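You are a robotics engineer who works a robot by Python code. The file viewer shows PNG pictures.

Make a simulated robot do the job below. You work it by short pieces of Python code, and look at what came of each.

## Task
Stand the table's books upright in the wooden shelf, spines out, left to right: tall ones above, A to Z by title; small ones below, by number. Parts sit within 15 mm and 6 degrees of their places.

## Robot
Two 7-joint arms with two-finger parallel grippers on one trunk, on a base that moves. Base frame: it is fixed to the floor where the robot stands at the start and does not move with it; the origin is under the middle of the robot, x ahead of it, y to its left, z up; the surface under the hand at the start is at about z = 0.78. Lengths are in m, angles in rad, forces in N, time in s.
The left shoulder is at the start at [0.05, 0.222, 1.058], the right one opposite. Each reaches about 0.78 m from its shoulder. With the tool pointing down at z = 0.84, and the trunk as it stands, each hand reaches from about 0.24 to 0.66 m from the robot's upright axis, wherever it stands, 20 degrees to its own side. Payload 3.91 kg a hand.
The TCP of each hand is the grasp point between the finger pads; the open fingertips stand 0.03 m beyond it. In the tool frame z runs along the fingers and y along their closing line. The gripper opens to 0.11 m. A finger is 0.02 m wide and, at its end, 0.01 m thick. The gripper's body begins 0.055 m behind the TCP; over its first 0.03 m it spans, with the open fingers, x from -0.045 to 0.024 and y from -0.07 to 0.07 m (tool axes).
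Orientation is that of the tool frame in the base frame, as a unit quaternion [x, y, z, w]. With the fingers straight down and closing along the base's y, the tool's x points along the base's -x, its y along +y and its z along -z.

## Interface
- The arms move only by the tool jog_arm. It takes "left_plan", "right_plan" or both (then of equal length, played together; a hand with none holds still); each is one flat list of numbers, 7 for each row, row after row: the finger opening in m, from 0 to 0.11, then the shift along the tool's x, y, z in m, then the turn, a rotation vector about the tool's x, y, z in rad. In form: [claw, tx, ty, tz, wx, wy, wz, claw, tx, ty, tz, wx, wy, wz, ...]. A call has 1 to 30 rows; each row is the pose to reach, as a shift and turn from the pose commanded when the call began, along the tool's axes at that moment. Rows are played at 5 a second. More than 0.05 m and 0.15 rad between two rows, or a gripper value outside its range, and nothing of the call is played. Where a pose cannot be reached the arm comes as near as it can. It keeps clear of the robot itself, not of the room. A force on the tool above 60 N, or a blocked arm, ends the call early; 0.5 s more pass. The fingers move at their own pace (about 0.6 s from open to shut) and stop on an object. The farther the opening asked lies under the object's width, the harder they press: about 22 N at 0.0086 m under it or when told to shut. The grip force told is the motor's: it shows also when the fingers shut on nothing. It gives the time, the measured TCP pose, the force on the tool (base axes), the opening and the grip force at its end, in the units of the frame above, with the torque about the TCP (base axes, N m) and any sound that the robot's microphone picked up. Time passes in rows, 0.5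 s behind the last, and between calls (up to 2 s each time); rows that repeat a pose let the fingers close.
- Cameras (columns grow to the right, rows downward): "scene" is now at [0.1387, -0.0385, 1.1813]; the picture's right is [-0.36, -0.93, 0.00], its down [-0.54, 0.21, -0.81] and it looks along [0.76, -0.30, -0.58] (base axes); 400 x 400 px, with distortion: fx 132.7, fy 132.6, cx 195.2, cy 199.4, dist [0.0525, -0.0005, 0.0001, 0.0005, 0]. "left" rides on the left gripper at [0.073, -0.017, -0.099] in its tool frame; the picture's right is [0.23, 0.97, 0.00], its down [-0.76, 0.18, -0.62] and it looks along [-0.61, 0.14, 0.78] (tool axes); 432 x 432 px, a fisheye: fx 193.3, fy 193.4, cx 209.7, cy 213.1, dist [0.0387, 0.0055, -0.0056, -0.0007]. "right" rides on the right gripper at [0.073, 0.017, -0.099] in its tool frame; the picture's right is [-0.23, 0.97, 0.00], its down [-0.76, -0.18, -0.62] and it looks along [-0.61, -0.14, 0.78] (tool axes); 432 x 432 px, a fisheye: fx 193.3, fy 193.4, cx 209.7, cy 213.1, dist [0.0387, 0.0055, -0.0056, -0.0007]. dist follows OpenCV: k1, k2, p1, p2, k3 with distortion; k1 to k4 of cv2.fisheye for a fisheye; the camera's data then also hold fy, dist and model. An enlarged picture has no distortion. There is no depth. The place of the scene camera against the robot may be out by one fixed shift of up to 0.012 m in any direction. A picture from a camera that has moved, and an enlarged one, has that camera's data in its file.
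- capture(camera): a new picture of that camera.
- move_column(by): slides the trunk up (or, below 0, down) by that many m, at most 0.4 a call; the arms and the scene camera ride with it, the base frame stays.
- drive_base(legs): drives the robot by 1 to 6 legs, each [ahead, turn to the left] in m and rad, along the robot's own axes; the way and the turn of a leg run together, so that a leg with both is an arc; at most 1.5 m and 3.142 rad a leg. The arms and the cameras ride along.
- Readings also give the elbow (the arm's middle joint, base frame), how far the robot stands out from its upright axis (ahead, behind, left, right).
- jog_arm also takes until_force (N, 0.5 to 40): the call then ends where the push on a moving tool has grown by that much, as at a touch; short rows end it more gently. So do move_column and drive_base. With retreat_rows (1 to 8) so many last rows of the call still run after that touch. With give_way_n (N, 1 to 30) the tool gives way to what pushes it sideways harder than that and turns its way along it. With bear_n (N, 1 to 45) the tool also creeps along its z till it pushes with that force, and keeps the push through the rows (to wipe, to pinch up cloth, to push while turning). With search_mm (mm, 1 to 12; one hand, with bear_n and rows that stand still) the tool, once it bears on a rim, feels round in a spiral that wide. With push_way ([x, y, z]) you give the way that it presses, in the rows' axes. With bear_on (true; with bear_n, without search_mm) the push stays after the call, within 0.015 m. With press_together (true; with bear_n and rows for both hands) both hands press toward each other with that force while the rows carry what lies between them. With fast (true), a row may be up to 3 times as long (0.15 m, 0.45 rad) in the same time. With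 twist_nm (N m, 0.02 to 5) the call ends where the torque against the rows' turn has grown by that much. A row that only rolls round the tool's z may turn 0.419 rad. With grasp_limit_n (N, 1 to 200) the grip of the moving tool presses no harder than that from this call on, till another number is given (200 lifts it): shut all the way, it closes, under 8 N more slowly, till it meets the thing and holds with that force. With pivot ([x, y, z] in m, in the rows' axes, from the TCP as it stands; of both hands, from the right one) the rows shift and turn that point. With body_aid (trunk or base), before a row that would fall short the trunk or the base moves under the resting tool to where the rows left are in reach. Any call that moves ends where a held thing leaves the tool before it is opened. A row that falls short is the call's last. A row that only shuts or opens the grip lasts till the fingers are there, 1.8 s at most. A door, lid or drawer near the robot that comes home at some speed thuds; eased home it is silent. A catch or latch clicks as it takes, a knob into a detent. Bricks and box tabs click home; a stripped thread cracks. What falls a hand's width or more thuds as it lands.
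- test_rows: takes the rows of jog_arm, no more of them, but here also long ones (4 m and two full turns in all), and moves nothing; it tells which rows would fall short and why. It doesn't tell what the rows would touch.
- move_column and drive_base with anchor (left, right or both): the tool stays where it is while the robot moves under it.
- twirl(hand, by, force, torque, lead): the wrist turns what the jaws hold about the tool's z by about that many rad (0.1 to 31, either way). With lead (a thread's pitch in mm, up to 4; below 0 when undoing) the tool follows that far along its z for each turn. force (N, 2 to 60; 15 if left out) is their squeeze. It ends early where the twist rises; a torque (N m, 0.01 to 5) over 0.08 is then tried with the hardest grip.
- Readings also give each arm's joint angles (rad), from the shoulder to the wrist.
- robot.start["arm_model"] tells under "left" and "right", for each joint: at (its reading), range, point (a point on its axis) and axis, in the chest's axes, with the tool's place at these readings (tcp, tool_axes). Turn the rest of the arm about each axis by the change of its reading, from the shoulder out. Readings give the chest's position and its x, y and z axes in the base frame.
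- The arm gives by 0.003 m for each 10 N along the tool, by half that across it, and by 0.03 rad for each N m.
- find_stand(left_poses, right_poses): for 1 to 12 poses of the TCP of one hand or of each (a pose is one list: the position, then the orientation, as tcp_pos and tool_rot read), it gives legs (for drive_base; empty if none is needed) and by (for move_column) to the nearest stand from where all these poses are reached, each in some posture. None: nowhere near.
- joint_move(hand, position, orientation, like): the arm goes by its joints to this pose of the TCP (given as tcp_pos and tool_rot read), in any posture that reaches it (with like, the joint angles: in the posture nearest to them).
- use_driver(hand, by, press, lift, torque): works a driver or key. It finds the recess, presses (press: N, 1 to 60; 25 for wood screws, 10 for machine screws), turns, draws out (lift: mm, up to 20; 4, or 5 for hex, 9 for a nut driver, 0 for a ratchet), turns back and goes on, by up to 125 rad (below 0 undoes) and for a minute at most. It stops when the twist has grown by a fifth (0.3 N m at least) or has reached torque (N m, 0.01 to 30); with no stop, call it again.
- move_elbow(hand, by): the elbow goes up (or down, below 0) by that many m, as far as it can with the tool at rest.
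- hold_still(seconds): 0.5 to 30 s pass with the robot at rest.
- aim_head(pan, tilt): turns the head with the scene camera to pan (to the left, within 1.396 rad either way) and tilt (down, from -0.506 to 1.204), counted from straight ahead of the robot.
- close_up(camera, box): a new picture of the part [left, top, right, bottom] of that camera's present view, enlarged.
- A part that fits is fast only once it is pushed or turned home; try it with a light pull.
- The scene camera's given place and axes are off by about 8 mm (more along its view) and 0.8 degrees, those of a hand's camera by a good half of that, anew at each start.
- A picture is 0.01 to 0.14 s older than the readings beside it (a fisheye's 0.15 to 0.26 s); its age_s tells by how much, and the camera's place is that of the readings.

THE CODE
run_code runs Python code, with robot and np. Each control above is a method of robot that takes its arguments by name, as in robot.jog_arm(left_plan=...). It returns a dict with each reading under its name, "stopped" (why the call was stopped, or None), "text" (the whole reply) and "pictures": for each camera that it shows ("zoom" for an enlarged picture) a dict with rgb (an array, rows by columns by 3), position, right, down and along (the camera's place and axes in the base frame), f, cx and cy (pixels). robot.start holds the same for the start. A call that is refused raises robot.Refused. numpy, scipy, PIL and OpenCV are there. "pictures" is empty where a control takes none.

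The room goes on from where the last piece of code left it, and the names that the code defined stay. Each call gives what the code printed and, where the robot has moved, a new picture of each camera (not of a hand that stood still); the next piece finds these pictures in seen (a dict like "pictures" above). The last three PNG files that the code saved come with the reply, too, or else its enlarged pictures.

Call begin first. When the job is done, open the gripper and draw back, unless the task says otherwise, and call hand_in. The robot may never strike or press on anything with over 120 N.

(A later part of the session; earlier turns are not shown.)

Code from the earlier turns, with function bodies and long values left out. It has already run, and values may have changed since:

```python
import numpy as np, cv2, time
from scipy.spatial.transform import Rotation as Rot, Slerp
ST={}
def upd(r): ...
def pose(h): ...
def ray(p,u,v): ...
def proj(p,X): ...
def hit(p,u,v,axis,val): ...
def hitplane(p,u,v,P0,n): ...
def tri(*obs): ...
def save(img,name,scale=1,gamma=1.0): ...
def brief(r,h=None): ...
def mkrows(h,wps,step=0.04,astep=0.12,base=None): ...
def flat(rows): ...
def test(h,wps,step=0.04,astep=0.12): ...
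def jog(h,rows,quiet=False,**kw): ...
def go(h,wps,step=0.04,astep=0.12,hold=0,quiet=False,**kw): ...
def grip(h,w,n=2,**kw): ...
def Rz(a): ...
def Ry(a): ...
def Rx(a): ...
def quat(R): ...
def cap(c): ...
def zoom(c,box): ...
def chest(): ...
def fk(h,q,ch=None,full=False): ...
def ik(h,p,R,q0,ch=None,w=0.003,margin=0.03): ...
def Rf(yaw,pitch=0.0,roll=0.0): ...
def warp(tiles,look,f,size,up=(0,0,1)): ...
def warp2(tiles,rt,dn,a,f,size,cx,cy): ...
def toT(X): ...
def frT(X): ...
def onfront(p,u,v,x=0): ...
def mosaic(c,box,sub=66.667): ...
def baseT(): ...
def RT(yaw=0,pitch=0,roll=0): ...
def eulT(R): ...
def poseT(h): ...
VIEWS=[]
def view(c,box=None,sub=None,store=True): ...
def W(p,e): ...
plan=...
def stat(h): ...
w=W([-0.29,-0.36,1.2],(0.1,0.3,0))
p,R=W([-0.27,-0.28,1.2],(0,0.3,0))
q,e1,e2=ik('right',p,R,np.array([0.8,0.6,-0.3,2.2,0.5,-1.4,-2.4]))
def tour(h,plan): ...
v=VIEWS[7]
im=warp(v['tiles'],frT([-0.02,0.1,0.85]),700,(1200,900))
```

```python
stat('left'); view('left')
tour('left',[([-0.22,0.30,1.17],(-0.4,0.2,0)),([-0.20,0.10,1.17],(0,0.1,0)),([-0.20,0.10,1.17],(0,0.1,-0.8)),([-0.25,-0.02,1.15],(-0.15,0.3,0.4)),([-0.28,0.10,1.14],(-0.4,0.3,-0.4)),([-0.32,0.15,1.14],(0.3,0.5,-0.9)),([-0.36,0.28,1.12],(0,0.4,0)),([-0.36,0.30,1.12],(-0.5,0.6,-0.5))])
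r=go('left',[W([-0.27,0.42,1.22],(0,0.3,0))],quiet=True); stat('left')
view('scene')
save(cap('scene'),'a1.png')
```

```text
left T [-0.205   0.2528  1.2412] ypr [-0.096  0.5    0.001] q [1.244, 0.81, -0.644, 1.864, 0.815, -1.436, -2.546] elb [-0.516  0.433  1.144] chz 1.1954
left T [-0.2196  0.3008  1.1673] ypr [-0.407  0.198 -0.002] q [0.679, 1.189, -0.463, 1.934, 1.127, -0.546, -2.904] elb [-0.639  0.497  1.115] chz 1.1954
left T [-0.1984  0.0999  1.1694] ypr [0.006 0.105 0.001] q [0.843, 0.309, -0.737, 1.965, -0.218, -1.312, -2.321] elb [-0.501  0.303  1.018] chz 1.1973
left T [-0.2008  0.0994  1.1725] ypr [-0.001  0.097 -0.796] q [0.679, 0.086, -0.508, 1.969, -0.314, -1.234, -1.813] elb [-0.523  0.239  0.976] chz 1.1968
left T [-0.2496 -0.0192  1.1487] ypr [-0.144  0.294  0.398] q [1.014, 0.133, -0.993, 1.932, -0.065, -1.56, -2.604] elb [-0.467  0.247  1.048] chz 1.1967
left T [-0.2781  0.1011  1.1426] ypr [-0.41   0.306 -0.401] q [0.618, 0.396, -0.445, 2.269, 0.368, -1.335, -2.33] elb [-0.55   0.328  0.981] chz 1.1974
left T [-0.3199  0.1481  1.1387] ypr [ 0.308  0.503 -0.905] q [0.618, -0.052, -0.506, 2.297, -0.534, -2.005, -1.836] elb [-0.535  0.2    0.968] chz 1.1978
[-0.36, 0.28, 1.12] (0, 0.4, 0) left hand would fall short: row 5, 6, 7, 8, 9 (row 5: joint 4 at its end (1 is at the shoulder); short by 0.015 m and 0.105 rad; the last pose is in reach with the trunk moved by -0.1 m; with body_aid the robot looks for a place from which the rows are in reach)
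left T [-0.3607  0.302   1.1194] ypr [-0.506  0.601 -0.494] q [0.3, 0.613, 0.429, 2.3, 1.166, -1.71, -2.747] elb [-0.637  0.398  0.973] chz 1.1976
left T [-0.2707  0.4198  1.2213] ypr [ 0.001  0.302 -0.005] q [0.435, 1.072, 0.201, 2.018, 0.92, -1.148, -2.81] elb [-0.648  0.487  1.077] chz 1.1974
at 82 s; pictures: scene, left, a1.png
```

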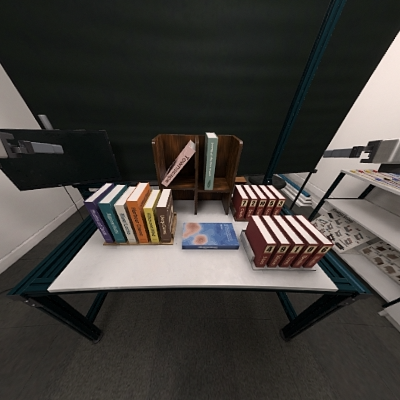

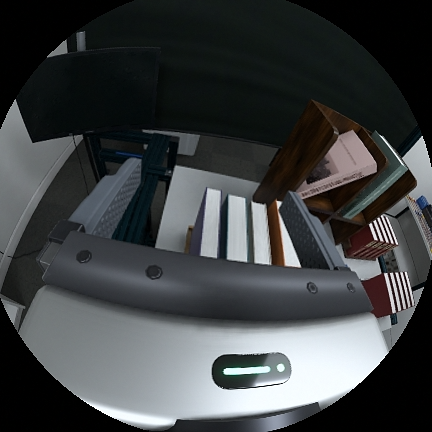

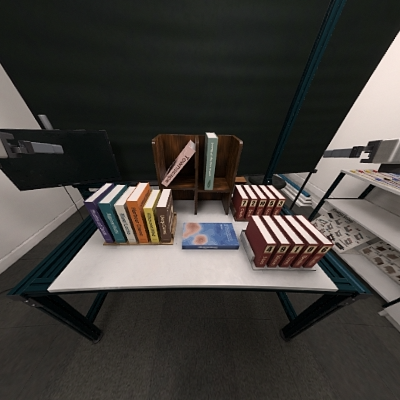

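```python
r=upd(robot.move_column(by=-0.10)); print(ST['chest position'])
view('scene',box=[70,90,345,280])
# gripper masks in raw fisheye pixels
MASK={}
m=np.zeros((432,432),np.uint8); cv2.fillPoly(m,[np.array([(0,262),(70,258),(95,222),(128,185),(150,190),(135,258),(220,250),(290,232),(274,160),(295,152),(350,212),(375,228),(432,260),(432,432),(0,432)])],1); MASK['right']=m
m=np.zeros((432,432),np.uint8); cv2.fillPoly(m,[np.array([(0,250),(42,220),(65,212),(125,150),(148,155),(135,228),(200,245),(292,258),(275,188),(300,185),(355,262),(432,270),(432,432),(0,432)])],1); MASK['left']=m
sift=cv2.SIFT_create(nfeatures=5000,contrastThreshold=0.015)
clahe=cv2.createCLAHE(2.5,(8,8))
def feats(v):
    c=v['cam']
    if c=='scene': im=warp(v['tiles'],frT([-0.15,0,0.9]),800,(1600,1000))
    else:
        p,R=np.array(v['st'][c+'_tcp_pos']),Rot.from_quat(v['st'][c+'_tool_rot']).as_matrix()
        o,d=ray(v['raw'],215,150); im=warp(v['tiles'],o+d,560,(1400,1200))
    g=clahe.apply(cv2.cvtColor((255*(im['rgb']/255.)**0.7).astype(np.uint8),cv2.COLOR_RGB2GRAY))
    ok=cv2.erode((im['rgb'].max(2)>0).astype(np.uint8),np.ones((15,15),np.uint8))
    k,des=sift.detectAndCompute(g,ok)
    uv=np.array([x.pt for x in k])-0.25
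    D=((uv[:,0]-im['cx'])/im['f'])[:,None]*im['right']+((uv[:,1]-im['cy'])/im['f'])[:,None]*im['down']+im['along']
    D/=np.linalg.norm(D,axis=1)[:,None]
    if c!='scene':
        r=proj(v['raw'],im['position']+D).round().astype(int).clip(0,431)
        keep=MASK[c][r[:,1],r[:,0]]==0; D=D[keep]; des=des[keep]
    des=np.sqrt(des/des.sum(1,keepdims=True))
    v['D']=D; v['des']=des.astype(np.float32); v['o']=np.array(im['position'])
    t=v['tiles'][0]
    v['C']=np.stack([v['raw']['right'],v['raw']['down'],v['raw']['along']],1)
for v in VIEWS: feats(v)
print([(v['cam'][0],len(v['D'])) for v in VIEWS])
for v in VIEWS[:3]:
    for t in v['tiles'][:3]+[v['raw']]: print(t['position'],t['along'],t['f'],t['cx'],t['cy'])
save(cap('scene'),'a1.png')
```

```text
[0.0199, -0.188, 1.0967]
[('s', 4283), ('r', 3682), ('r', 3714), ('r', 3960), ('r', 3963), ('r', 4061), ('r', 3988), ('r', 4095), ('r', 4260), ('r', 3864), ('r', 3953), ('r', 4466), ('l', 3157), ('l', 2858), ('l', 2712), ('l', 2689), ('l', 2602), ('l', 3254), ('l', 2867), ('l', 3453), ('s', 4320), ('s', 4372)]
[ 0.1628 -0.2195  1.3227] [ 0.8058 -0.1758 -0.5654] 680.6 621.0 446.3
[ 0.1628 -0.2195  1.3227] [ 0.8058 -0.1758 -0.5654] 669.0 300.4 443.8
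[ 0.1628 -0.2195  1.3227] [ 0.8058 -0.1758 -0.5654] 677.3 -24.0 446.6
[ 0.1628 -0.2195  1.3227] [ 0.8058 -0.1758 -0.5654] 132.7 195.2 199.4
[ 0.4081 -0.6554  1.2642] [ 0.6319  0.1933 -0.7506] 224.6 481.5 481.5
[ 0.4081 -0.6554  1.2642] [ 0.6319  0.1933 -0.7506] 283.6 186.0 529.1
[ 0.4081 -0.6554  1.2642] [ 0.6319  0.1933 -0.7506] 239.2 -81.1 512.8
[ 0.4081 -0.6554  1.2642] [ 0.6319  0.1933 -0.7506] 193.3 209.7 213.1
[ 0.3745 -0.5715  1.3004] [ 0.5849  0.0144 -0.811 ] 224.6 481.5 481.5
[ 0.3745 -0.5715  1.3004] [ 0.5849  0.0144 -0.811 ] 283.6 186.0 529.1
[ 0.3745 -0.5715  1.3004] [ 0.5849  0.0144 -0.811 ] 239.2 -81.1 512.8
[ 0.3745 -0.5715  1.3004] [ 0.5849  0.0144 -0.811 ] 193.3 209.7 213.1
at 84 s; pictures: scene, right, left, a1.png
```

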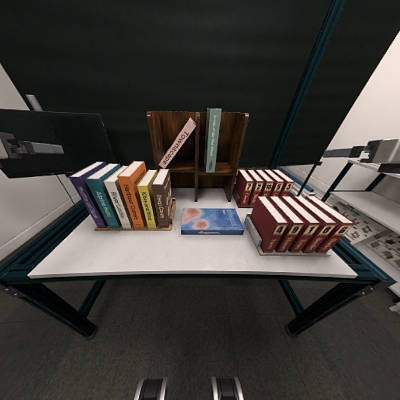

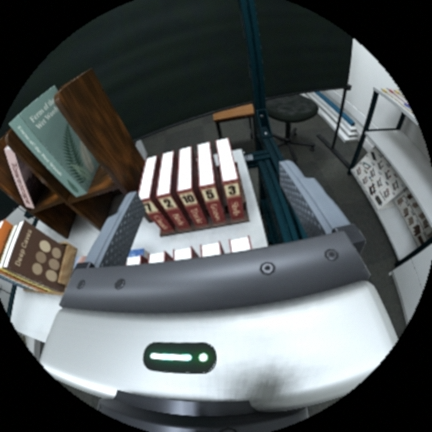

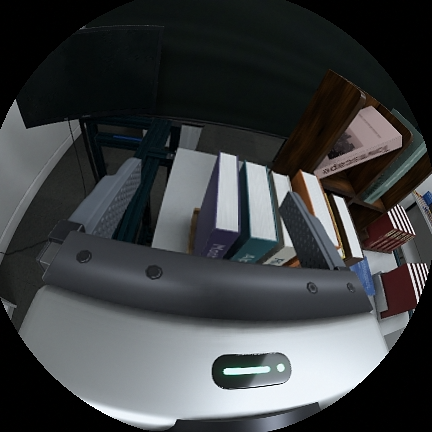

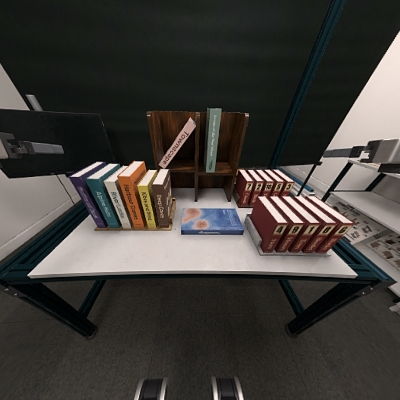

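```python
t0=time.time()
def match(a,b,tol=0.03):
    S=a['des']@b['des'].T
    i1=S.argmax(1); j1=S.argmax(0); ii=np.arange(len(S))
    s1=S[ii,i1].copy(); S[ii,i1]=-1; s2=S.max(1)
    d1=np.sqrt(np.maximum(2-2*s1,0)); d2=np.sqrt(np.maximum(2-2*s2,1e-9))
    ok=(j1[i1]==ii)&(d1<0.8*d2); i=ii[ok]; j=i1[ok]
    return i,j
def geo(a,b,i,j):
    da,db=a['D'][i],b['D'][j]; bl=b['o']-a['o']
    c=(da*db).sum(1); ta=(da@bl-c*(db@bl))/(1-c*c+1e-12); tb=(c*(da@bl)-db@bl)/(1-c*c+1e-12)
    Xa=a['o']+ta[:,None]*da; Xb=b['o']+tb[:,None]*db
    return (Xa+Xb)/2,np.linalg.norm(Xa-Xb,axis=1),ta,tb
PM={}
for a in range(len(VIEWS)):
    for b in range(a+1,len(VIEWS)):
        A,B=VIEWS[a],VIEWS[b]
        if np.linalg.norm(A['o']-B['o'])<0.03: continue
        i,j=match(A,B)
        if len(i)<8: continue
        X,e,ta,tb=geo(A,B,i,j); XT=toT(X)
        ok=(e<0.022)&(ta>0.1)&(tb>0.1)&(XT[:,0]>-0.42)&(XT[:,0]<0.3)&(abs(XT[:,1])<0.6)&(XT[:,2]>0.72)&(XT[:,2]<1.26)
        if ok.sum()>=8: PM[a,b]=(i[ok],j[ok])
print(len(PM),sum(len(v[0]) for v in PM.values()),time.time()-t0)
CI={'scene':0,'right':1,'left':2}
NV=len(VIEWS)
def vpose(x):
    Rs=[];os=[]
    for k,v in enumerate(VIEWS[:NV]):
        c=x[6*CI[v['cam']]:6*CI[v['cam']]+6]; e=x[18+6*k:24+6*k]; C=v['C']
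        Rs.append(Rot.from_rotvec(e[3:]+C@c[3:]).as_matrix()); os.append(v['o']+C@c[:3]+e[:3])
    return np.array(Rs),np.array(os)
ia=np.concatenate([np.full(len(m[0]),k[0]) for k,m in PM.items()]); ib=np.concatenate([np.full(len(m[0]),k[1]) for k,m in PM.items()])
Da=np.concatenate([VIEWS[k[0]]['D'][m[0]] for k,m in PM.items()]); Db=np.concatenate([VIEWS[k[1]]['D'][m[1]] for k,m in PM.items()])
fa=np.concatenate([m[0] for m in PM.values()]); fb=np.concatenate([m[1] for m in PM.values()])
sig=np.r_[[0.012]*3,[0.015]*3,([0.005]*3+[0.008]*3)*2,([0.0005]*3+[0.002]*3)*NV]
def epi(x):
    Rs,os=vpose(x); da=np.einsum('nij,nj->ni',Rs[ia],Da); db=np.einsum('nij,nj->ni',Rs[ib],Db); bl=os[ib]-os[ia]
    na=np.cross(bl,da); nb=np.cross(bl,db)
    return (na*db).sum(1)/np.sqrt((na**2).sum(1)+(nb**2).sum(1))
def gn(fun,x,sig,scales,s0):
    for sc in scales:
        r=fun(x); J=np.stack([(fun(x+np.eye(len(x))[k]*1e-6)-r)/1e-6 for k in range(len(x))],1)
        w=1/(1+(r/sc)**2)**2/s0**2
        H=J.T@(J*w[:,None])+np.diag(1/sig**2); x=x-np.linalg.solve(H,J.T@(w*r)+x/sig**2)
    return x,np.sqrt(np.diag(np.linalg.inv(H)))
x,sd=gn(epi,np.zeros(len(sig)),sig,[0.02,0.01,0.006,0.004,0.002,0.002],0.002)
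r=epi(x); print(np.median(abs(r)),(abs(r)<0.002).mean(),time.time()-t0)
print(x[:18].reshape(3,6)); print(sd[:18].reshape(3,6)); print(x[18:].reshape(-1,6).std(0))
```

```text
169 11878 54.3600389957428
0.0005350177228785964 0.7955042936521299 59.66676735877991
[[ 0.0091  0.0036 -0.0066 -0.0048  0.0107 -0.0116]
 [ 0.0006 -0.0005  0.0036 -0.0001  0.0038 -0.0146]
 [-0.0061  0.001   0.007   0.0051 -0.004   0.0033]]
[[0.0009 0.0008 0.0008 0.0017 0.0017 0.0016]
 [0.0004 0.0004 0.0006 0.0011 0.001  0.0012]
 [0.0005 0.0005 0.0006 0.0013 0.0012 0.0013]]
[0.0007 0.0009 0.0008 0.0173 0.0049 0.0112]
at 84 s; pictures: none, as the robot has not moved
```

```python
for k,v in enumerate(VIEWS[:NV]):
    m=(ia==k)|(ib==k)
    print(k,v['cam'],(x[18+6*k:24+6*k]*1000).round(1),m.sum(),(abs(r[m])<0.002).mean().round(2), np.abs(np.array(v['raw']['along'])-v['tiles'][0]['along']).max().round(4), np.abs(np.array(v['raw']['position'])-v['tiles'][0]['position']).max().round(4))
```

```text
0 scene [ 0.1 -0.  -0.  -0.1  0.1 -0. ] 1578 0.88 0.0 0.0
1 right [ -0.4  -0.8   0.4  12.    5.4 -18.3] 1056 0.8 0.0 0.0
2 right [-0.  -0.5 -1.3  8.8 -2.2 -1.8] 1262 0.79 0.0 0.0
3 right [-0.4  0.4 -0.4 11.5  0.6 -1.1] 1210 0.75 0.0 0.0
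4 right [ -1.5   0.2   1.7 -65.5  10.5   8.6] 1327 0.68 0.0 0.0
5 right [  1.2  -1.    0.1  27.1  -8.6 -14. ] 992 0.74 0.0 0.0
6 right [ -0.1   3.1   0.5 -10.2   5.   -1.2] 1826 0.77 0.0 0.0
7 right [ -1.4  -1.7   0.5  14.5   4.9 -10.8] 801 0.76 0.0 0.0
8 right [ 1.   1.1  0.8 -6.8 -8.6 36. ] 1116 0.76 0.0 0.0
9 right [ 0.3  0.1 -2.2 -3.3  3.9 14. ] 1449 0.78 0.0 0.0
10 right [-0.4 -0.1  1.1  9.9 -3.2 -1.4] 829 0.81 0.0 0.0
11 right [  1.8  -1.   -0.8  -3.5  -6.7 -18.8] 903 0.8 0.0 0.0
12 left [ 0.2 -0.2 -0.2 -2.6  1.9 -0.8] 245 0.78 0.0 0.0
13 left [-0.1  0.1 -0.4  0.1  5.3  4.5] 393 0.69 0.0 0.0
14 left [-0.4  0.3 -0.4 -3.   3.2  0.1] 888 0.78 0.0 0.0
15 left [ 0.6  0.5  0.6 23.7 -8.3 -3.6] 839 0.75 0.0 0.0
16 left [ -0.3  -0.3   0.7 -12.3   2.1   3.1] 846 0.78 0.0 0.0
17 left [-0.  -0.  -0.6  0.1  0.1  1.8] 1047 0.81 0.0 0.0
18 left [ 0.1 -0.1  0.1  3.3 -2.7 -7. ] 1029 0.8 0.0 0.0
19 left [-0.1  0.1 -0.1 -3.8 -0.1 10.3] 363 0.75 0.0 0.0
20 scene [ 0.1 -0.1 -0.   0.   0.2 -0. ] 1556 0.88 0.0 0.0
21 scene [-0.2  0.1  0.1 -0.2 -0.1  0. ] 2201 0.91 0.0 0.0
at 84 s; pictures: none, as the robot has not moved
```

```python
OLD=VIEWS; VIEWS=[v for v in OLD if v['cam']=='scene'][:2]
def settle(s=0.6): return upd(robot.hold_still(seconds=s))
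def elbow_to(h,z,tol=0.03):
    d=z-ST[h+'_elbow'][2]
    if abs(d)>tol: upd(robot.move_elbow(hand=h,by=float(d)))
def tour(h,plan,ez=1.06):
    for p,e in plan:
        t=test(h,[W(p,e)])
        if 'every row' not in t: print(p,e,t[:150]); continue
        r=go(h,[W(p,e)],quiet=True)
        if ST[h+'_elbow'][2]<ez-0.03: elbow_to(h,ez)
        settle(); stat(h); view(h)
settle(); view('scene',box=[70,90,345,280])
upd(robot.move_column(by=0.08))
tour('right',[([-0.22,-0.33,1.17],(0.3,0.2,0)),([-0.20,-0.10,1.17],(0,0.1,0)),([-0.20,-0.10,1.17],(0,0.1,0.9)),([-0.25,0.02,1.14],(0.15,0.3,-0.4)),([-0.16,-0.04,1.02],(0.7,0.45,0.0)),([-0.2,-0.08,0.99],(0.1,0.35,0.3)),([-0.25,-0.12,1.08],(-0.3,0.5,0.9)),([-0.22,-0.35,1.10],(0.0,0.35,0.0)),([-0.3,-0.35,1.12],(0.5,0.7,0.5))])
r=go('right',[W([-0.25,-0.45,1.2],(0,0.3,0))],quiet=True); stat('right')
save(cap('scene'),'a1.png')
```

```text
right T [-0.2184 -0.328   1.1714] ypr [ 0.301  0.203 -0.005] q [0.991, 1.361, -0.806, 1.934, 1.033, -0.48, -2.649] elb [-0.652 -0.51   1.145] chz 1.1766
right T [-0.2011 -0.1     1.1722] ypr [0.002 0.094 0.004] q [1.07, 0.476, -0.949, 1.99, -0.08, -1.379, -2.096] elb [-0.477 -0.345  1.055] chz 1.1771
right T [-0.1994 -0.1015  1.1685] ypr [-0.002  0.101  0.901] q [1.07, 0.478, -0.953, 1.983, -0.077, -1.379, -1.196] elb [-0.481 -0.344  1.057] chz 1.1779
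right T [-0.252   0.0216  1.14  ] ypr [ 0.151  0.299 -0.404] q [1.457, 0.307, -1.398, 1.946, 0.26, -1.532, -2.162] elb [-0.433 -0.294  1.147] chz 1.1779
right T [-0.1595 -0.044   1.0201] ypr [0.7   0.447 0.002] q [1.333, 0.614, -1.482, 1.566, 0.855, -0.468, -2.555] elb [-0.473 -0.374  1.12 ] chz 1.1779
right T [-0.201  -0.0785  0.989 ] ypr [0.107 0.35  0.302] q [1.066, 0.562, -1.377, 1.845, -0.038, -1.175, -1.457] elb [-0.489 -0.363  1.053] chz 1.1777
right T [-0.2492 -0.1184  1.0798] ypr [-0.308  0.501  0.899] q [1.061, 0.407, -1.038, 2.0, 0.082, -1.89, -1.025] elb [-0.476 -0.322  1.049] chz 1.1774
right T [-0.2203 -0.3495  1.1026] ypr [-0.003  0.349 -0.   ] q [1.082, 1.333, -1.059, 2.009, 0.529, -0.768, -2.093] elb [-0.64  -0.507  1.144] chz 1.1774
right T [-0.2992 -0.3489  1.1196] ypr [0.504 0.701 0.494] q [1.21, 1.532, -0.984, 1.95, 1.717, -0.918, -2.742] elb [-0.693 -0.522  1.18 ] chz 1.1774
right T [-0.2496 -0.4526  1.1977] ypr [-0.001  0.305  0.008] q [1.201, 1.574, -0.942, 1.871, 1.133, -0.63, -2.608] elb [-0.702 -0.52   1.185] chz 1.1774
at 112 s; pictures: scene, right, left, a1.png
```

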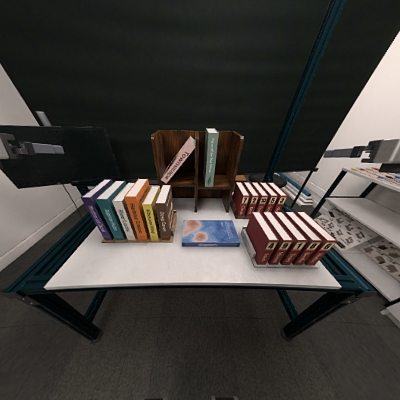

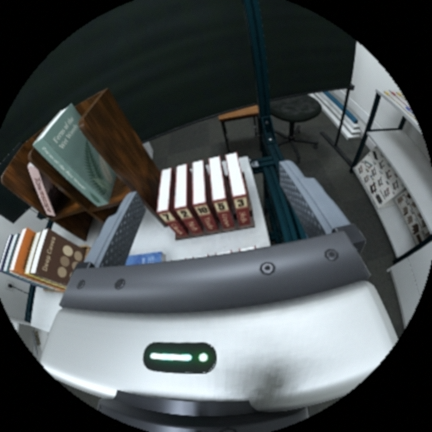

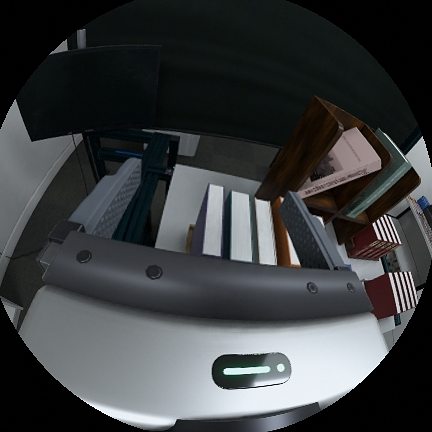

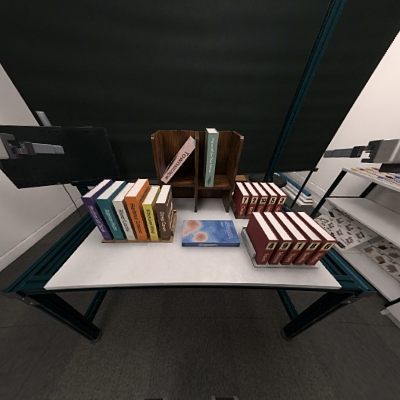

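```python
elbow_to('left',1.12)
tour('left',[([-0.22,0.30,1.17],(-0.4,0.2,-0.2)),([-0.20,0.10,1.17],(0,0.1,0)),([-0.20,0.10,1.17],(0,0.1,-0.9)),([-0.25,-0.02,1.15],(-0.15,0.3,0.4)),([-0.28,0.10,1.14],(-0.5,0.3,-0.4)),([-0.30,0.15,1.14],(0.25,0.5,-0.9)),([-0.33,0.30,1.10],(0,0.3,0)),([-0.33,0.30,1.12],(-0.6,0.6,-0.5))],ez=1.08)
r=go('left',[W([-0.27,0.42,1.2],(0,0.3,0))],quiet=True); stat('left')
settle(); view('scene')
save(cap('scene'),'a1.png')
```

```text
left T [-0.2211  0.3     1.1691] ypr [-0.401  0.2   -0.197] q [0.614, 1.03, -0.229, 1.932, 1.129, -0.759, -2.82] elb [-0.618  0.477  1.058] chz 1.1762
left T [-0.2012  0.1006  1.1703] ypr [-0.002  0.102 -0.006] q [1.161, 0.508, -1.049, 1.977, -0.031, -1.384, -2.011] elb [-0.474  0.353  1.076] chz 1.1761
left T [-0.1988  0.0988  1.1705] ypr [-0.002  0.1   -0.896] q [1.197, 0.517, -1.094, 1.969, -0.019, -1.384, -1.084] elb [-0.47   0.356  1.086] chz 1.1761
left T [-0.249  -0.0191  1.1502] ypr [-0.146  0.3    0.396] q [1.585, 0.304, -1.484, 1.929, 0.353, -1.506, -2.073] elb [-0.434  0.296  1.181] chz 1.1761
left T [-0.2821  0.0986  1.1398] ypr [-0.504  0.295 -0.394] q [1.278, 0.925, -1.164, 2.262, 0.55, -0.946, -1.731] elb [-0.541  0.453  1.129] chz 1.1761
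left T [-0.299   0.1505  1.1413] ypr [ 0.252  0.508 -0.899] q [1.269, 0.572, -1.047, 2.234, 0.398, -2.004, -0.949] elb [-0.473  0.369  1.113] chz 1.1796
left T [-0.3294  0.2992  1.1008] ypr [-0.001  0.297 -0.002] q [1.107, 1.541, -1.211, 2.487, 0.236, -0.953, -1.717] elb [-0.695  0.522  1.173] chz 1.1796
left T [-0.3314  0.303   1.1195] ypr [-0.595  0.602 -0.497] q [1.206, 1.602, -1.038, 2.145, 1.73, -0.74, -2.712] elb [-0.713  0.521  1.187] chz 1.1796
left T [-0.2674  0.4196  1.1991] ypr [-0.002  0.3    0.002] q [1.218, 1.587, -0.956, 2.016, 0.998, -0.686, -2.436] elb [-0.71   0.519  1.183] chz 1.1796
at 138 s; pictures: scene, left, a1.png
```

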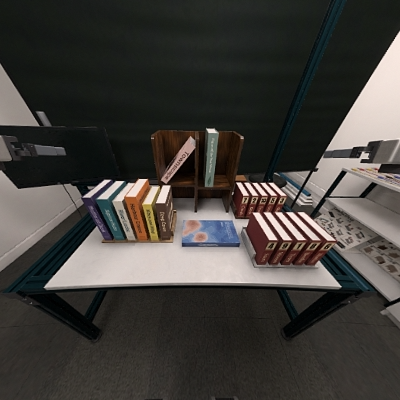

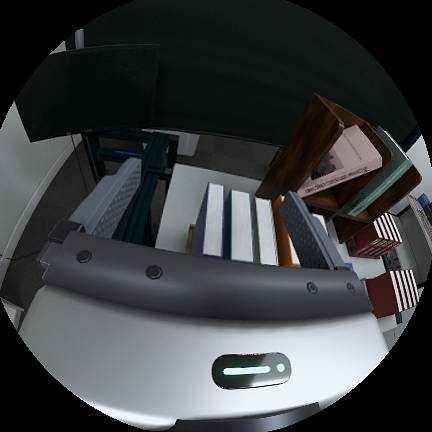

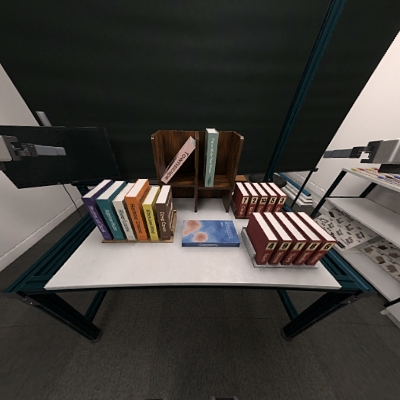

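```python
for v in VIEWS:
    if 'D' not in v: feats(v)
PM={}
for a in range(len(VIEWS)):
    for b in range(a+1,len(VIEWS)):
        A,B=VIEWS[a],VIEWS[b]
        if np.linalg.norm(A['o']-B['o'])<0.03: continue
        i,j=match(A,B)
        if len(i)<8: continue
        X,e,ta,tb=geo(A,B,i,j); XT=toT(X)
        ok=(e<0.022)&(ta>0.1)&(tb>0.1)&(XT[:,0]>-0.42)&(XT[:,0]<0.3)&(abs(XT[:,1])<0.6)&(XT[:,2]>0.72)&(XT[:,2]<1.26)
        if ok.sum()>=8: PM[a,b]=(i[ok],j[ok])
NV=len(VIEWS)
ia=np.concatenate([np.full(len(m[0]),k[0]) for k,m in PM.items()]); ib=np.concatenate([np.full(len(m[0]),k[1]) for k,m in PM.items()])
Da=np.concatenate([VIEWS[k[0]]['D'][m[0]] for k,m in PM.items()]); Db=np.concatenate([VIEWS[k[1]]['D'][m[1]] for k,m in PM.items()])
fa=np.concatenate([m[0] for m in PM.values()]); fb=np.concatenate([m[1] for m in PM.values()])
sig=np.r_[[0.012]*3,[0.015]*3,([0.005]*3+[0.008]*3)*2,([0.0005]*3+[0.002]*3)*NV]
x,sd=gn(epi,np.zeros(len(sig)),sig,[0.02,0.01,0.006,0.004,0.002,0.0015,0.0015,0.0015],0.001)
r=epi(x); print(len(r),np.median(abs(r)),(abs(r)<0.002).mean())
print(x[:18].reshape(3,6)); print(sd[:18].reshape(3,6)); print(x[18:].reshape(-1,6).std(0))
for k,v in enumerate(VIEWS[:NV]):
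    m=(ia==k)|(ib==k)
    print(k,v['cam'],(x[18+6*k:24+6*k]*1000).round(1),m.sum(),(abs(r[m])<0.002).mean().round(2))
XBA=x.copy()
```

```text
10920 0.00030055954653321175 0.833974358974359
[[ 0.0067  0.0028 -0.0084 -0.0037  0.016  -0.0098]
 [ 0.0022 -0.0005  0.0022  0.0031 -0.0024 -0.0031]
 [-0.0043 -0.0005  0.0064  0.0059 -0.0015 -0.002 ]]
[[0.0005 0.0006 0.0007 0.0014 0.0013 0.0013]
 [0.0004 0.0004 0.0005 0.001  0.0009 0.0011]
 [0.0004 0.0004 0.0005 0.0011 0.001  0.0011]]
[0.0004 0.0002 0.0005 0.001  0.0009 0.0008]
0 scene [-0.  -0.   0.1 -0.1  0.   0.1] 1590 0.88
1 scene [-0.   0.   0.  -0.2 -0.  -0.1] 1559 0.89
2 scene [ 0.1 -0.  -0.1 -0.   0.3 -0.1] 3067 0.93
3 right [ 0.5  0.5 -0.4 -0.6 -1.9 -0.3] 685 0.81
4 right [-0.1  0.3  0.3  0.5  0.6  0.1] 960 0.75
5 right [ 0.1  0.4  0.1  0.9  0.1 -0.9] 1131 0.79
6 right [ 0.3 -0.2 -0.1 -0.8  0.5 -1.7] 829 0.78
7 right [ 0.2  0.2  0.4  0.5  0.1 -0.5] 654 0.78
8 right [ 0.1 -0.3 -0.4 -0.8  0.1  1.2] 974 0.77
9 right [-0.7 -0.   0.5  0.6 -1.1 -0.3] 1111 0.83
10 right [-0.2 -0.2 -0.2 -0.3 -0.1  1.7] 657 0.86
11 right [-0.2 -0.3 -0.  -0.   0.3  0.2] 686 0.82
12 left [ 0.1 -0.1  0.9 -1.8  0.1 -0.5] 280 0.7
13 left [ 0.9 -0.   0.3 -0.1 -1.4 -1.3] 894 0.78
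14 left [ 0.4  0.1 -0.6  2.1  0.4  0.6] 1036 0.81
15 left [-0.3  0.2 -0.3  1.4  0.2  1.3] 886 0.81
16 left [ 0.3 -0.3  0.4 -0.5  0.1 -0.9] 1180 0.81
17 left [-0.8 -0.  -0.   1.5  2.3  1.2] 1120 0.8
18 left [-1.  -0.3 -1.4 -2.3  2.  -0.2] 607 0.81
19 left [ 0.4  0.1  0.5 -0.9 -1.  -0.4] 458 0.76
20 scene [-0.   0.  -0.1 -0.1 -0.2 -0.1] 1476 0.89
at 138 s; pictures: none, as the robot has not moved
```

```python
CAL={c:XBA[6*i:6*i+6].copy() for c,i in CI.items()}
def fix(p,c,e=None):
    C=np.stack([p['right'],p['down'],p['along']],1); e=np.zeros(6) if e is None else e
    R=Rot.from_rotvec(e[3:]+C@CAL[c][3:]).as_matrix(); q=dict(p)
    q['position']=np.array(p['position'])+C@CAL[c][:3]+e[:3]
    for k in ('right','down','along'): q[k]=R@np.array(p[k])
    return q
for k,v in enumerate(VIEWS[:NV]):
    v['ft']=[fix(t,v['cam'],XBA[18+6*k:24+6*k]) for t in v['tiles']]
Rs,os_=vpose(XBA)
# tracks
par={}
def fnd(a):
    while par.setdefault(a,a)!=a: par[a]=par[par[a]]; a=par[a]
    return a
for n in np.where(abs(r)<0.0012)[0]:
    par[fnd((ia[n],fa[n]))]=fnd((ib[n],fb[n]))
tr={}
for a in list(par): tr.setdefault(fnd(a),[]).append(a)
MAP=[];MD=[]
for obs in tr.values():
    if len({o[0] for o in obs})<3: continue
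    d=np.array([Rs[k]@VIEWS[k]['D'][i] for k,i in obs]); o=np.array([os_[k] for k,i in obs])
    M=np.eye(3)-d[:,:,None]*d[:,None,:]; A=M.sum(0)
    if np.linalg.eigvalsh(A)[0]<0.06: continue
    X=np.linalg.solve(A,np.einsum('nij,nj->i',M,o)); e=np.linalg.norm(np.einsum('nij,nj->ni',M,X-o),axis=1)
    if e.max()<0.0012: MAP.append(X); MD.append([VIEWS[k]['des'][i] for k,i in obs])
MAP=np.array(MAP); print(MAP.shape)
XT=toT(MAP)
img=np.full((700,1200,3),255,np.uint8)
for X in XT:
    col=cv2.applyColorMap(np.uint8([[np.clip((X[2]-0.77)/0.45,0,1)*255]]),cv2.COLORMAP_JET)[0,0][::-1]
    cv2.circle(img,(int(600-X[1]*1200),int(230-X[0]*1200)),2,[int(c) for c in col],-1)
for g in np.arange(-0.5,0.51,0.1):
    cv2.line(img,(int(600-g*1200),0),(int(600-g*1200),699),(200,200,200),1); cv2.line(img,(0,int(230-g*1200)),(1199,int(230-g*1200)),(200,200,200),1)
save(img,'a1.png')
def fitx(m):
    P=XT[m]
    for it in range(5):
        A=np.c_[np.ones(len(P)),P[:,1],P[:,2]-P[:,2].mean()]; c=np.linalg.lstsq(A,P[:,0],rcond=None)[0]; e=P[:,0]-A@c; P=P[abs(e)<max(2*e.std(),0.0005)]
    return c,len(P),e.std()
print('back',fitx((XT[:,0]>0.13)&(XT[:,0]<0.19)&(abs(XT[:,1])<0.17)&(XT[:,2]>0.8)))
print('small back',fitx((abs(XT[:,0]+0.045)<0.02)&(XT[:,1]<-0.23)))
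print('tall',fitx((abs(XT[:,0]+0.215)<0.02)&(XT[:,1]>0.11)))
print('small front',fitx((abs(XT[:,0]+0.32)<0.02)&(XT[:,1]<-0.23)))
```

```text
(626, 3)
back (array([ 0.147 , -0.0079,  0.0071]), 19, np.float64(0.00032485250777803244))
small back (array([-0.0587, -0.0054,  0.0006]), 51, np.float64(0.0004422359852423246))
tall (array([-0.2262,  0.0052, -0.0003]), 78, np.float64(0.00038432593665675344))
code26:41: RuntimeWarning: Mean of empty slice.
  A=np.c_[np.ones(len(P)),P[:,1],P[:,2]-P[:,2].mean()]; c=np.linalg.lstsq(A,P[:,0],rcond=None)[0]; e=P[:,0]-A@c; P=P[abs(e)<max(2*e.std(),0.0005)]
numpy/_core/_methods.py:144: RuntimeWarning: invalid value encountered in scalar divide
  ret = ret.dtype.type(ret / rcount)
numpy/_core/_methods.py:222: RuntimeWarning: Degrees of freedom <= 0 for slice
  ret = _var(a, axis=axis, dtype=dtype, out=out, ddof=ddof,
numpy/_core/_methods.py:180: RuntimeWarning: invalid value encountered in divide
  arrmean = um.true_divide(arrmean, div, out=arrmean,
numpy/_core/_methods.py:214: RuntimeWarning: invalid value encountered in scalar divide
  ret = ret.dtype.type(ret / rcount)
small front (array([0., 0., 0.]), 0, np.float64(nan))
at 138 s; pictures: a1.png
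```

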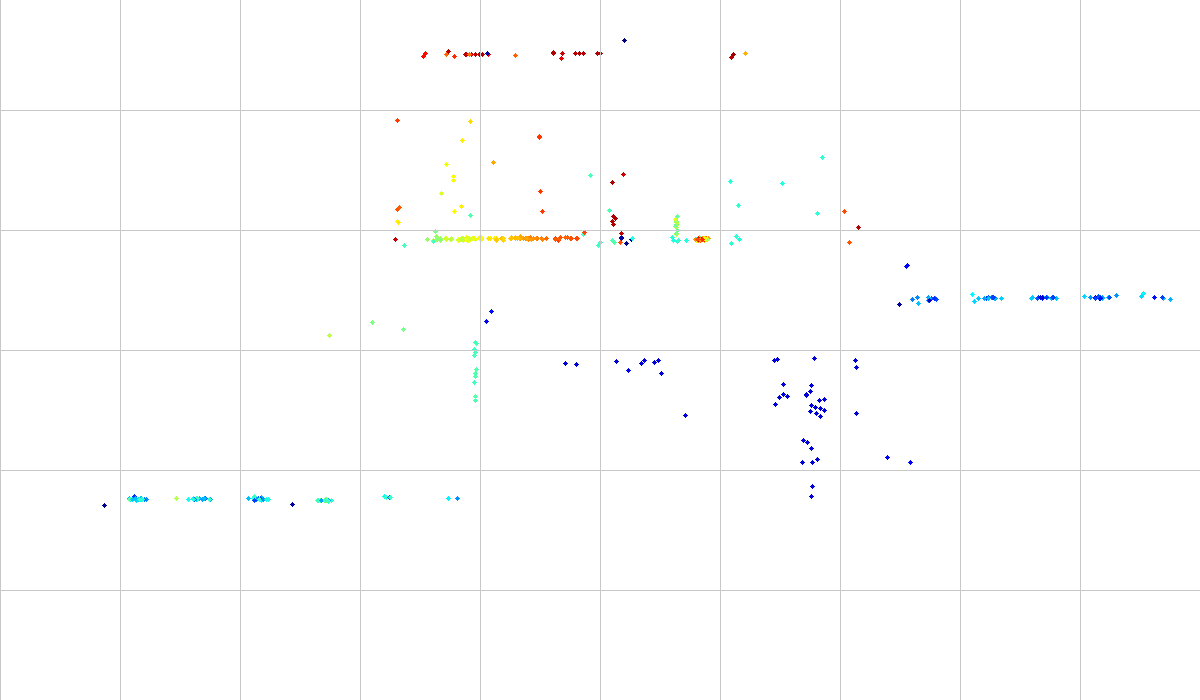

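```python
def sample(tiles,P):
    H,Wd=P.shape[:2]; out=np.zeros((H,Wd,3),np.float32); ws=np.zeros((H,Wd),np.float32)
    for t in tiles:
        uv=proj(t,P.reshape(-1,3)).reshape(H,Wd,2).astype(np.float32); h,w=t['rgb'].shape[:2]
        wt=np.minimum(np.minimum(uv[...,0],w-1-uv[...,0]),np.minimum(uv[...,1],h-1-uv[...,1]))
        wt=np.where((wt>0)&((P-t['position'])@np.array(t['along'])>0.01),wt,0).astype(np.float32)**2*(t['f']/400)**4
        if wt.max()==0: continue
        out+=cv2.remap(t['rgb'],uv[...,0],uv[...,1],cv2.INTER_CUBIC).astype(np.float32)*wt[...,None]; ws+=wt
    return (out/np.maximum(ws,1e-9)[...,None]).clip(0,255).astype(np.uint8)
def ortho(tiles,ax,val,hr,vr,res=0.0005,gamma=0.6,ticks=True):
    """ax 'x': horizontal=y(left..right as given), vertical=z ; 'z': horizontal=y, vertical=x ; 'y': horizontal=x, vertical=z. hr=(left,right) vr=(top,bottom)"""
    nh=int(round(abs(hr[1]-hr[0])/res)); nv=int(round(abs(vr[1]-vr[0])/res))
    hs=hr[0]+np.sign(hr[1]-hr[0])*res*np.arange(nh); vs=vr[0]+np.sign(vr[1]-vr[0])*res*np.arange(nv)
    Hh,Vv=np.meshgrid(hs,vs); K=np.full_like(Hh,val)
    P={'x':(K,Hh,Vv),'z':(Vv,Hh,K),'y':(Hh,K,Vv)}[ax]
    img=sample(tiles,frT(np.stack(P,-1))); img=(255*(img/255.)**gamma).astype(np.uint8)
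    if ticks:
        lab=5 if res>0.00035 else 2
        for k in range(-130,131):
            g=k*0.01; u=int(round((g-hr[0])/(hr[1]-hr[0])*nh)); v=int(round((g-vr[0])/(vr[1]-vr[0])*nv))
            if 0<=u<nh:
                cv2.line(img,(u,nv-1),(u,nv-(12 if k%lab==0 else 6)),(255,0,0),1)
                if k%lab==0: cv2.putText(img,'%d'%(k*10),(u-12,nv-15),0,0.38,(255,0,0),1,cv2.LINE_AA)
            if 0<=v<nv:
                cv2.line(img,(0,v),(12 if k%lab==0 else 6,v),(255,0,0),1)
                if k%lab==0: cv2.putText(img,'%d'%(k*10),(14,v+4),0,0.38,(255,0,0),1,cv2.LINE_AA)
    return img
save(ortho(VIEWS[2]['ft'],'x',-0.011,(0.22,-0.24),(1.24,0.76),0.0004),'a1.png')
save(ortho(VIEWS[2]['ft'],'x',-0.2250,(0.44,0.06),(1.05,0.76),0.0004),'a2.png')
save(ortho(VIEWS[20]['ft'],'z',0.78,(0.5,-0.55),(0.2,-0.42),0.00075),'a3.png')
m=(XT[:,0]>-0.25)&(XT[:,0]<-0.08)&(XT[:,1]<0.06)&(XT[:,1]>-0.22); print(np.sort(XT[m,2]).round(4))
```

```text
[0.8056 0.8073 0.8082 0.8085 0.809  0.8091 0.8092 0.8092 0.8093 0.8094 0.8094 0.8094 0.8094 0.8095 0.8095 0.8096 0.8097 0.8098 0.8098 0.8099 0.8099 0.8099
 0.8099 0.81   0.81   0.8101 0.8101 0.8101 0.8102 0.8102 0.8104 0.8104 0.8107 0.8107 0.8107 0.8107 0.8107 0.8108 0.8108 0.811  0.8118 0.8197]
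at 138 s; pictures: a1.png, a2.png, a3.png
```

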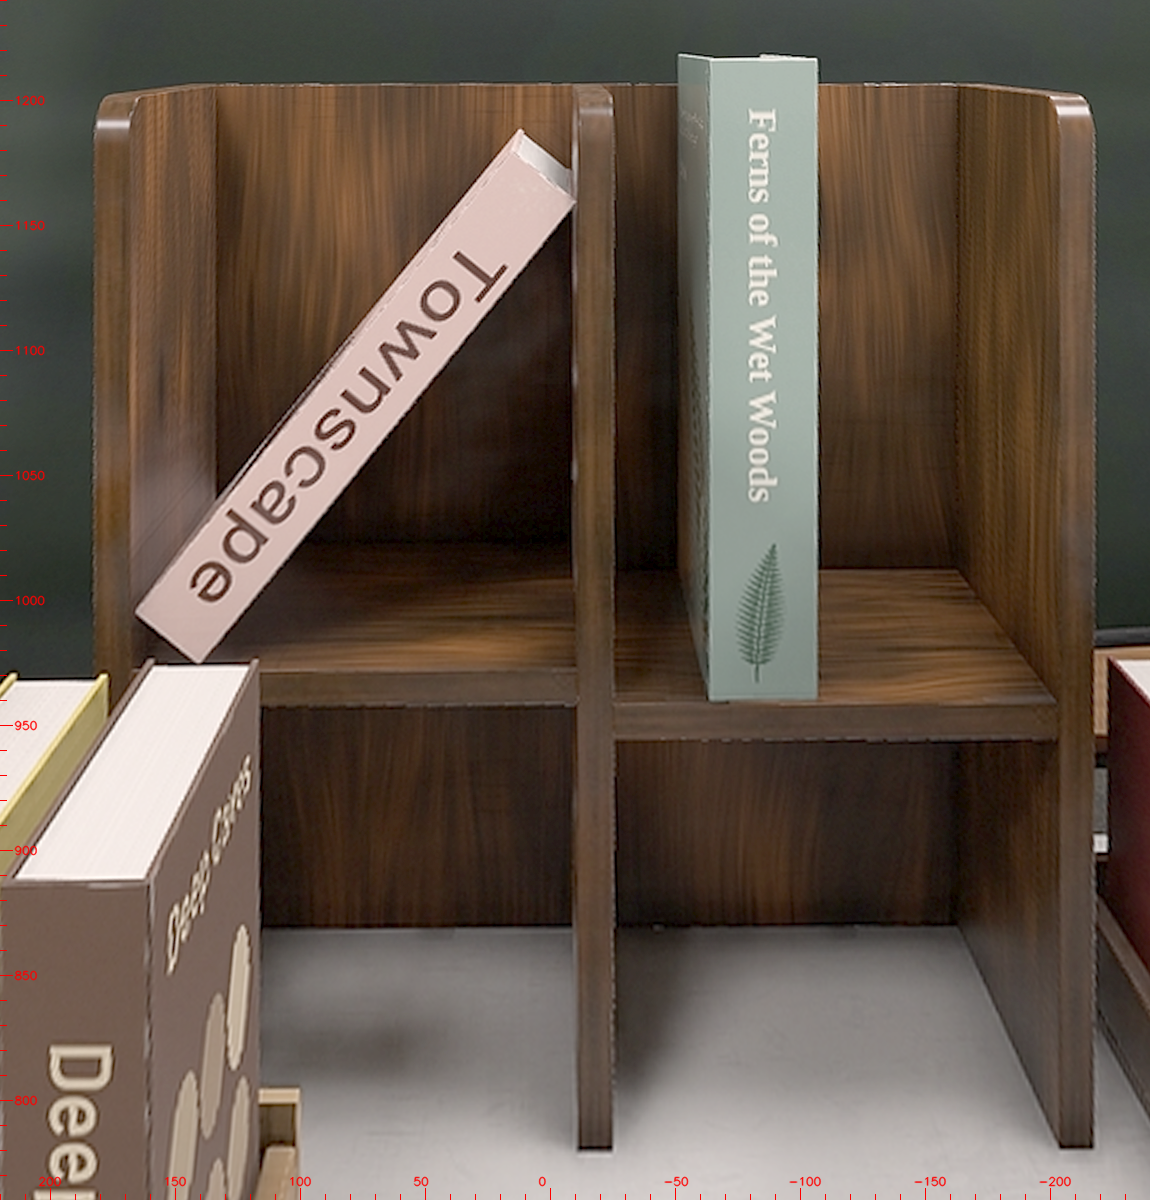

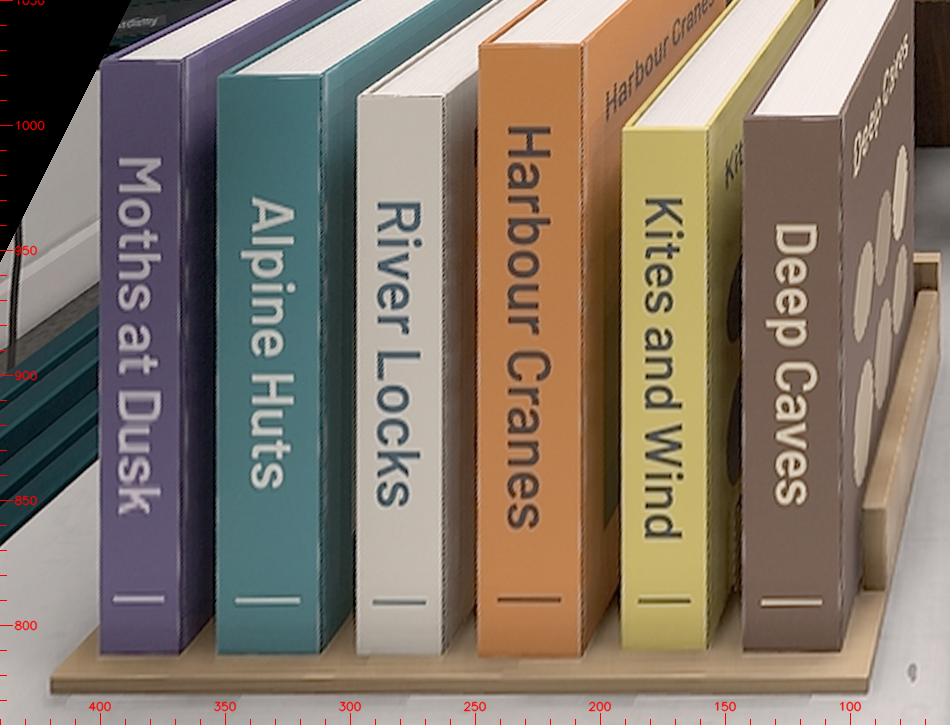

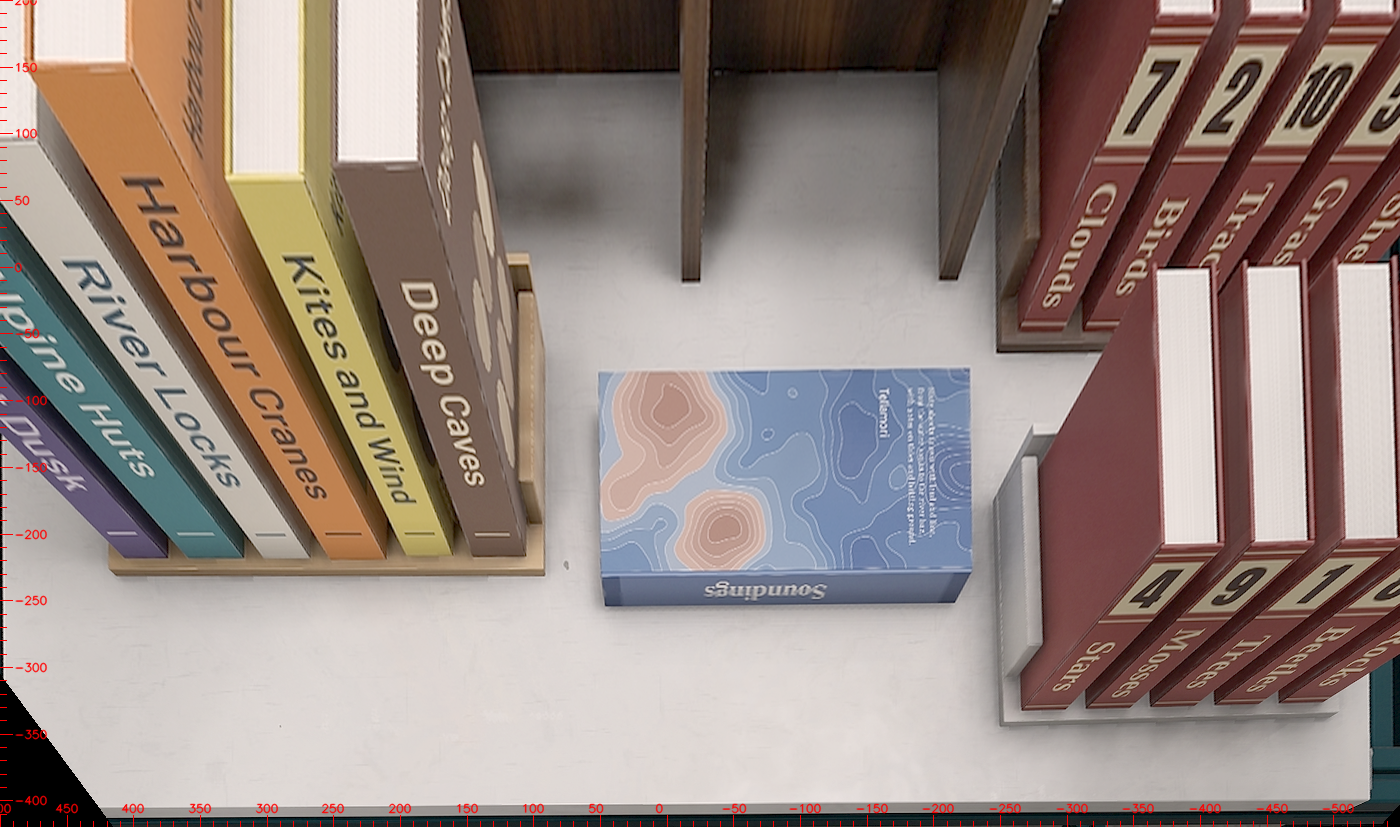

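```python
O=frT([-0.0105,-0.0182,0]); YAW=-0.213; Rt=Rz(YAW); print(O)
MAPT=toT(MAP)
i1=ortho(VIEWS[2]['ft'],'x',-0.329,(-0.21,-0.49),(0.96,0.77),0.0004)
i2=ortho(VIEWS[10]['ft'],'x',-0.048,(-0.21,-0.49),(0.96,0.77),0.0004)
save(np.hstack([i1,i2]),'a1.png')
i1=ortho(VIEWS[7]['ft'],'y',0.1235,(-0.24,0.02),(1.03,0.77),0.0005)
i2=ortho(VIEWS[2]['ft'],'y',-0.2455,(-0.1,-0.36),(1.03,0.77),0.0005)
save(np.hstack([i1,i2]),'a2.png')
i1=ortho(VIEWS[19]['ft'],'z',1.015,(0.44,0.10),(-0.03,-0.25),0.0005)
i2=ortho(VIEWS[20]['ft'],'z',0.81,(0.08,-0.26),(-0.05,-0.27),0.0005)
save(np.hstack([i1,i2]),'a3.png')
```

```text
[ 0.7597 -0.3725  0.    ]
at 138 s; pictures: a1.png, a2.png, a3.png
```

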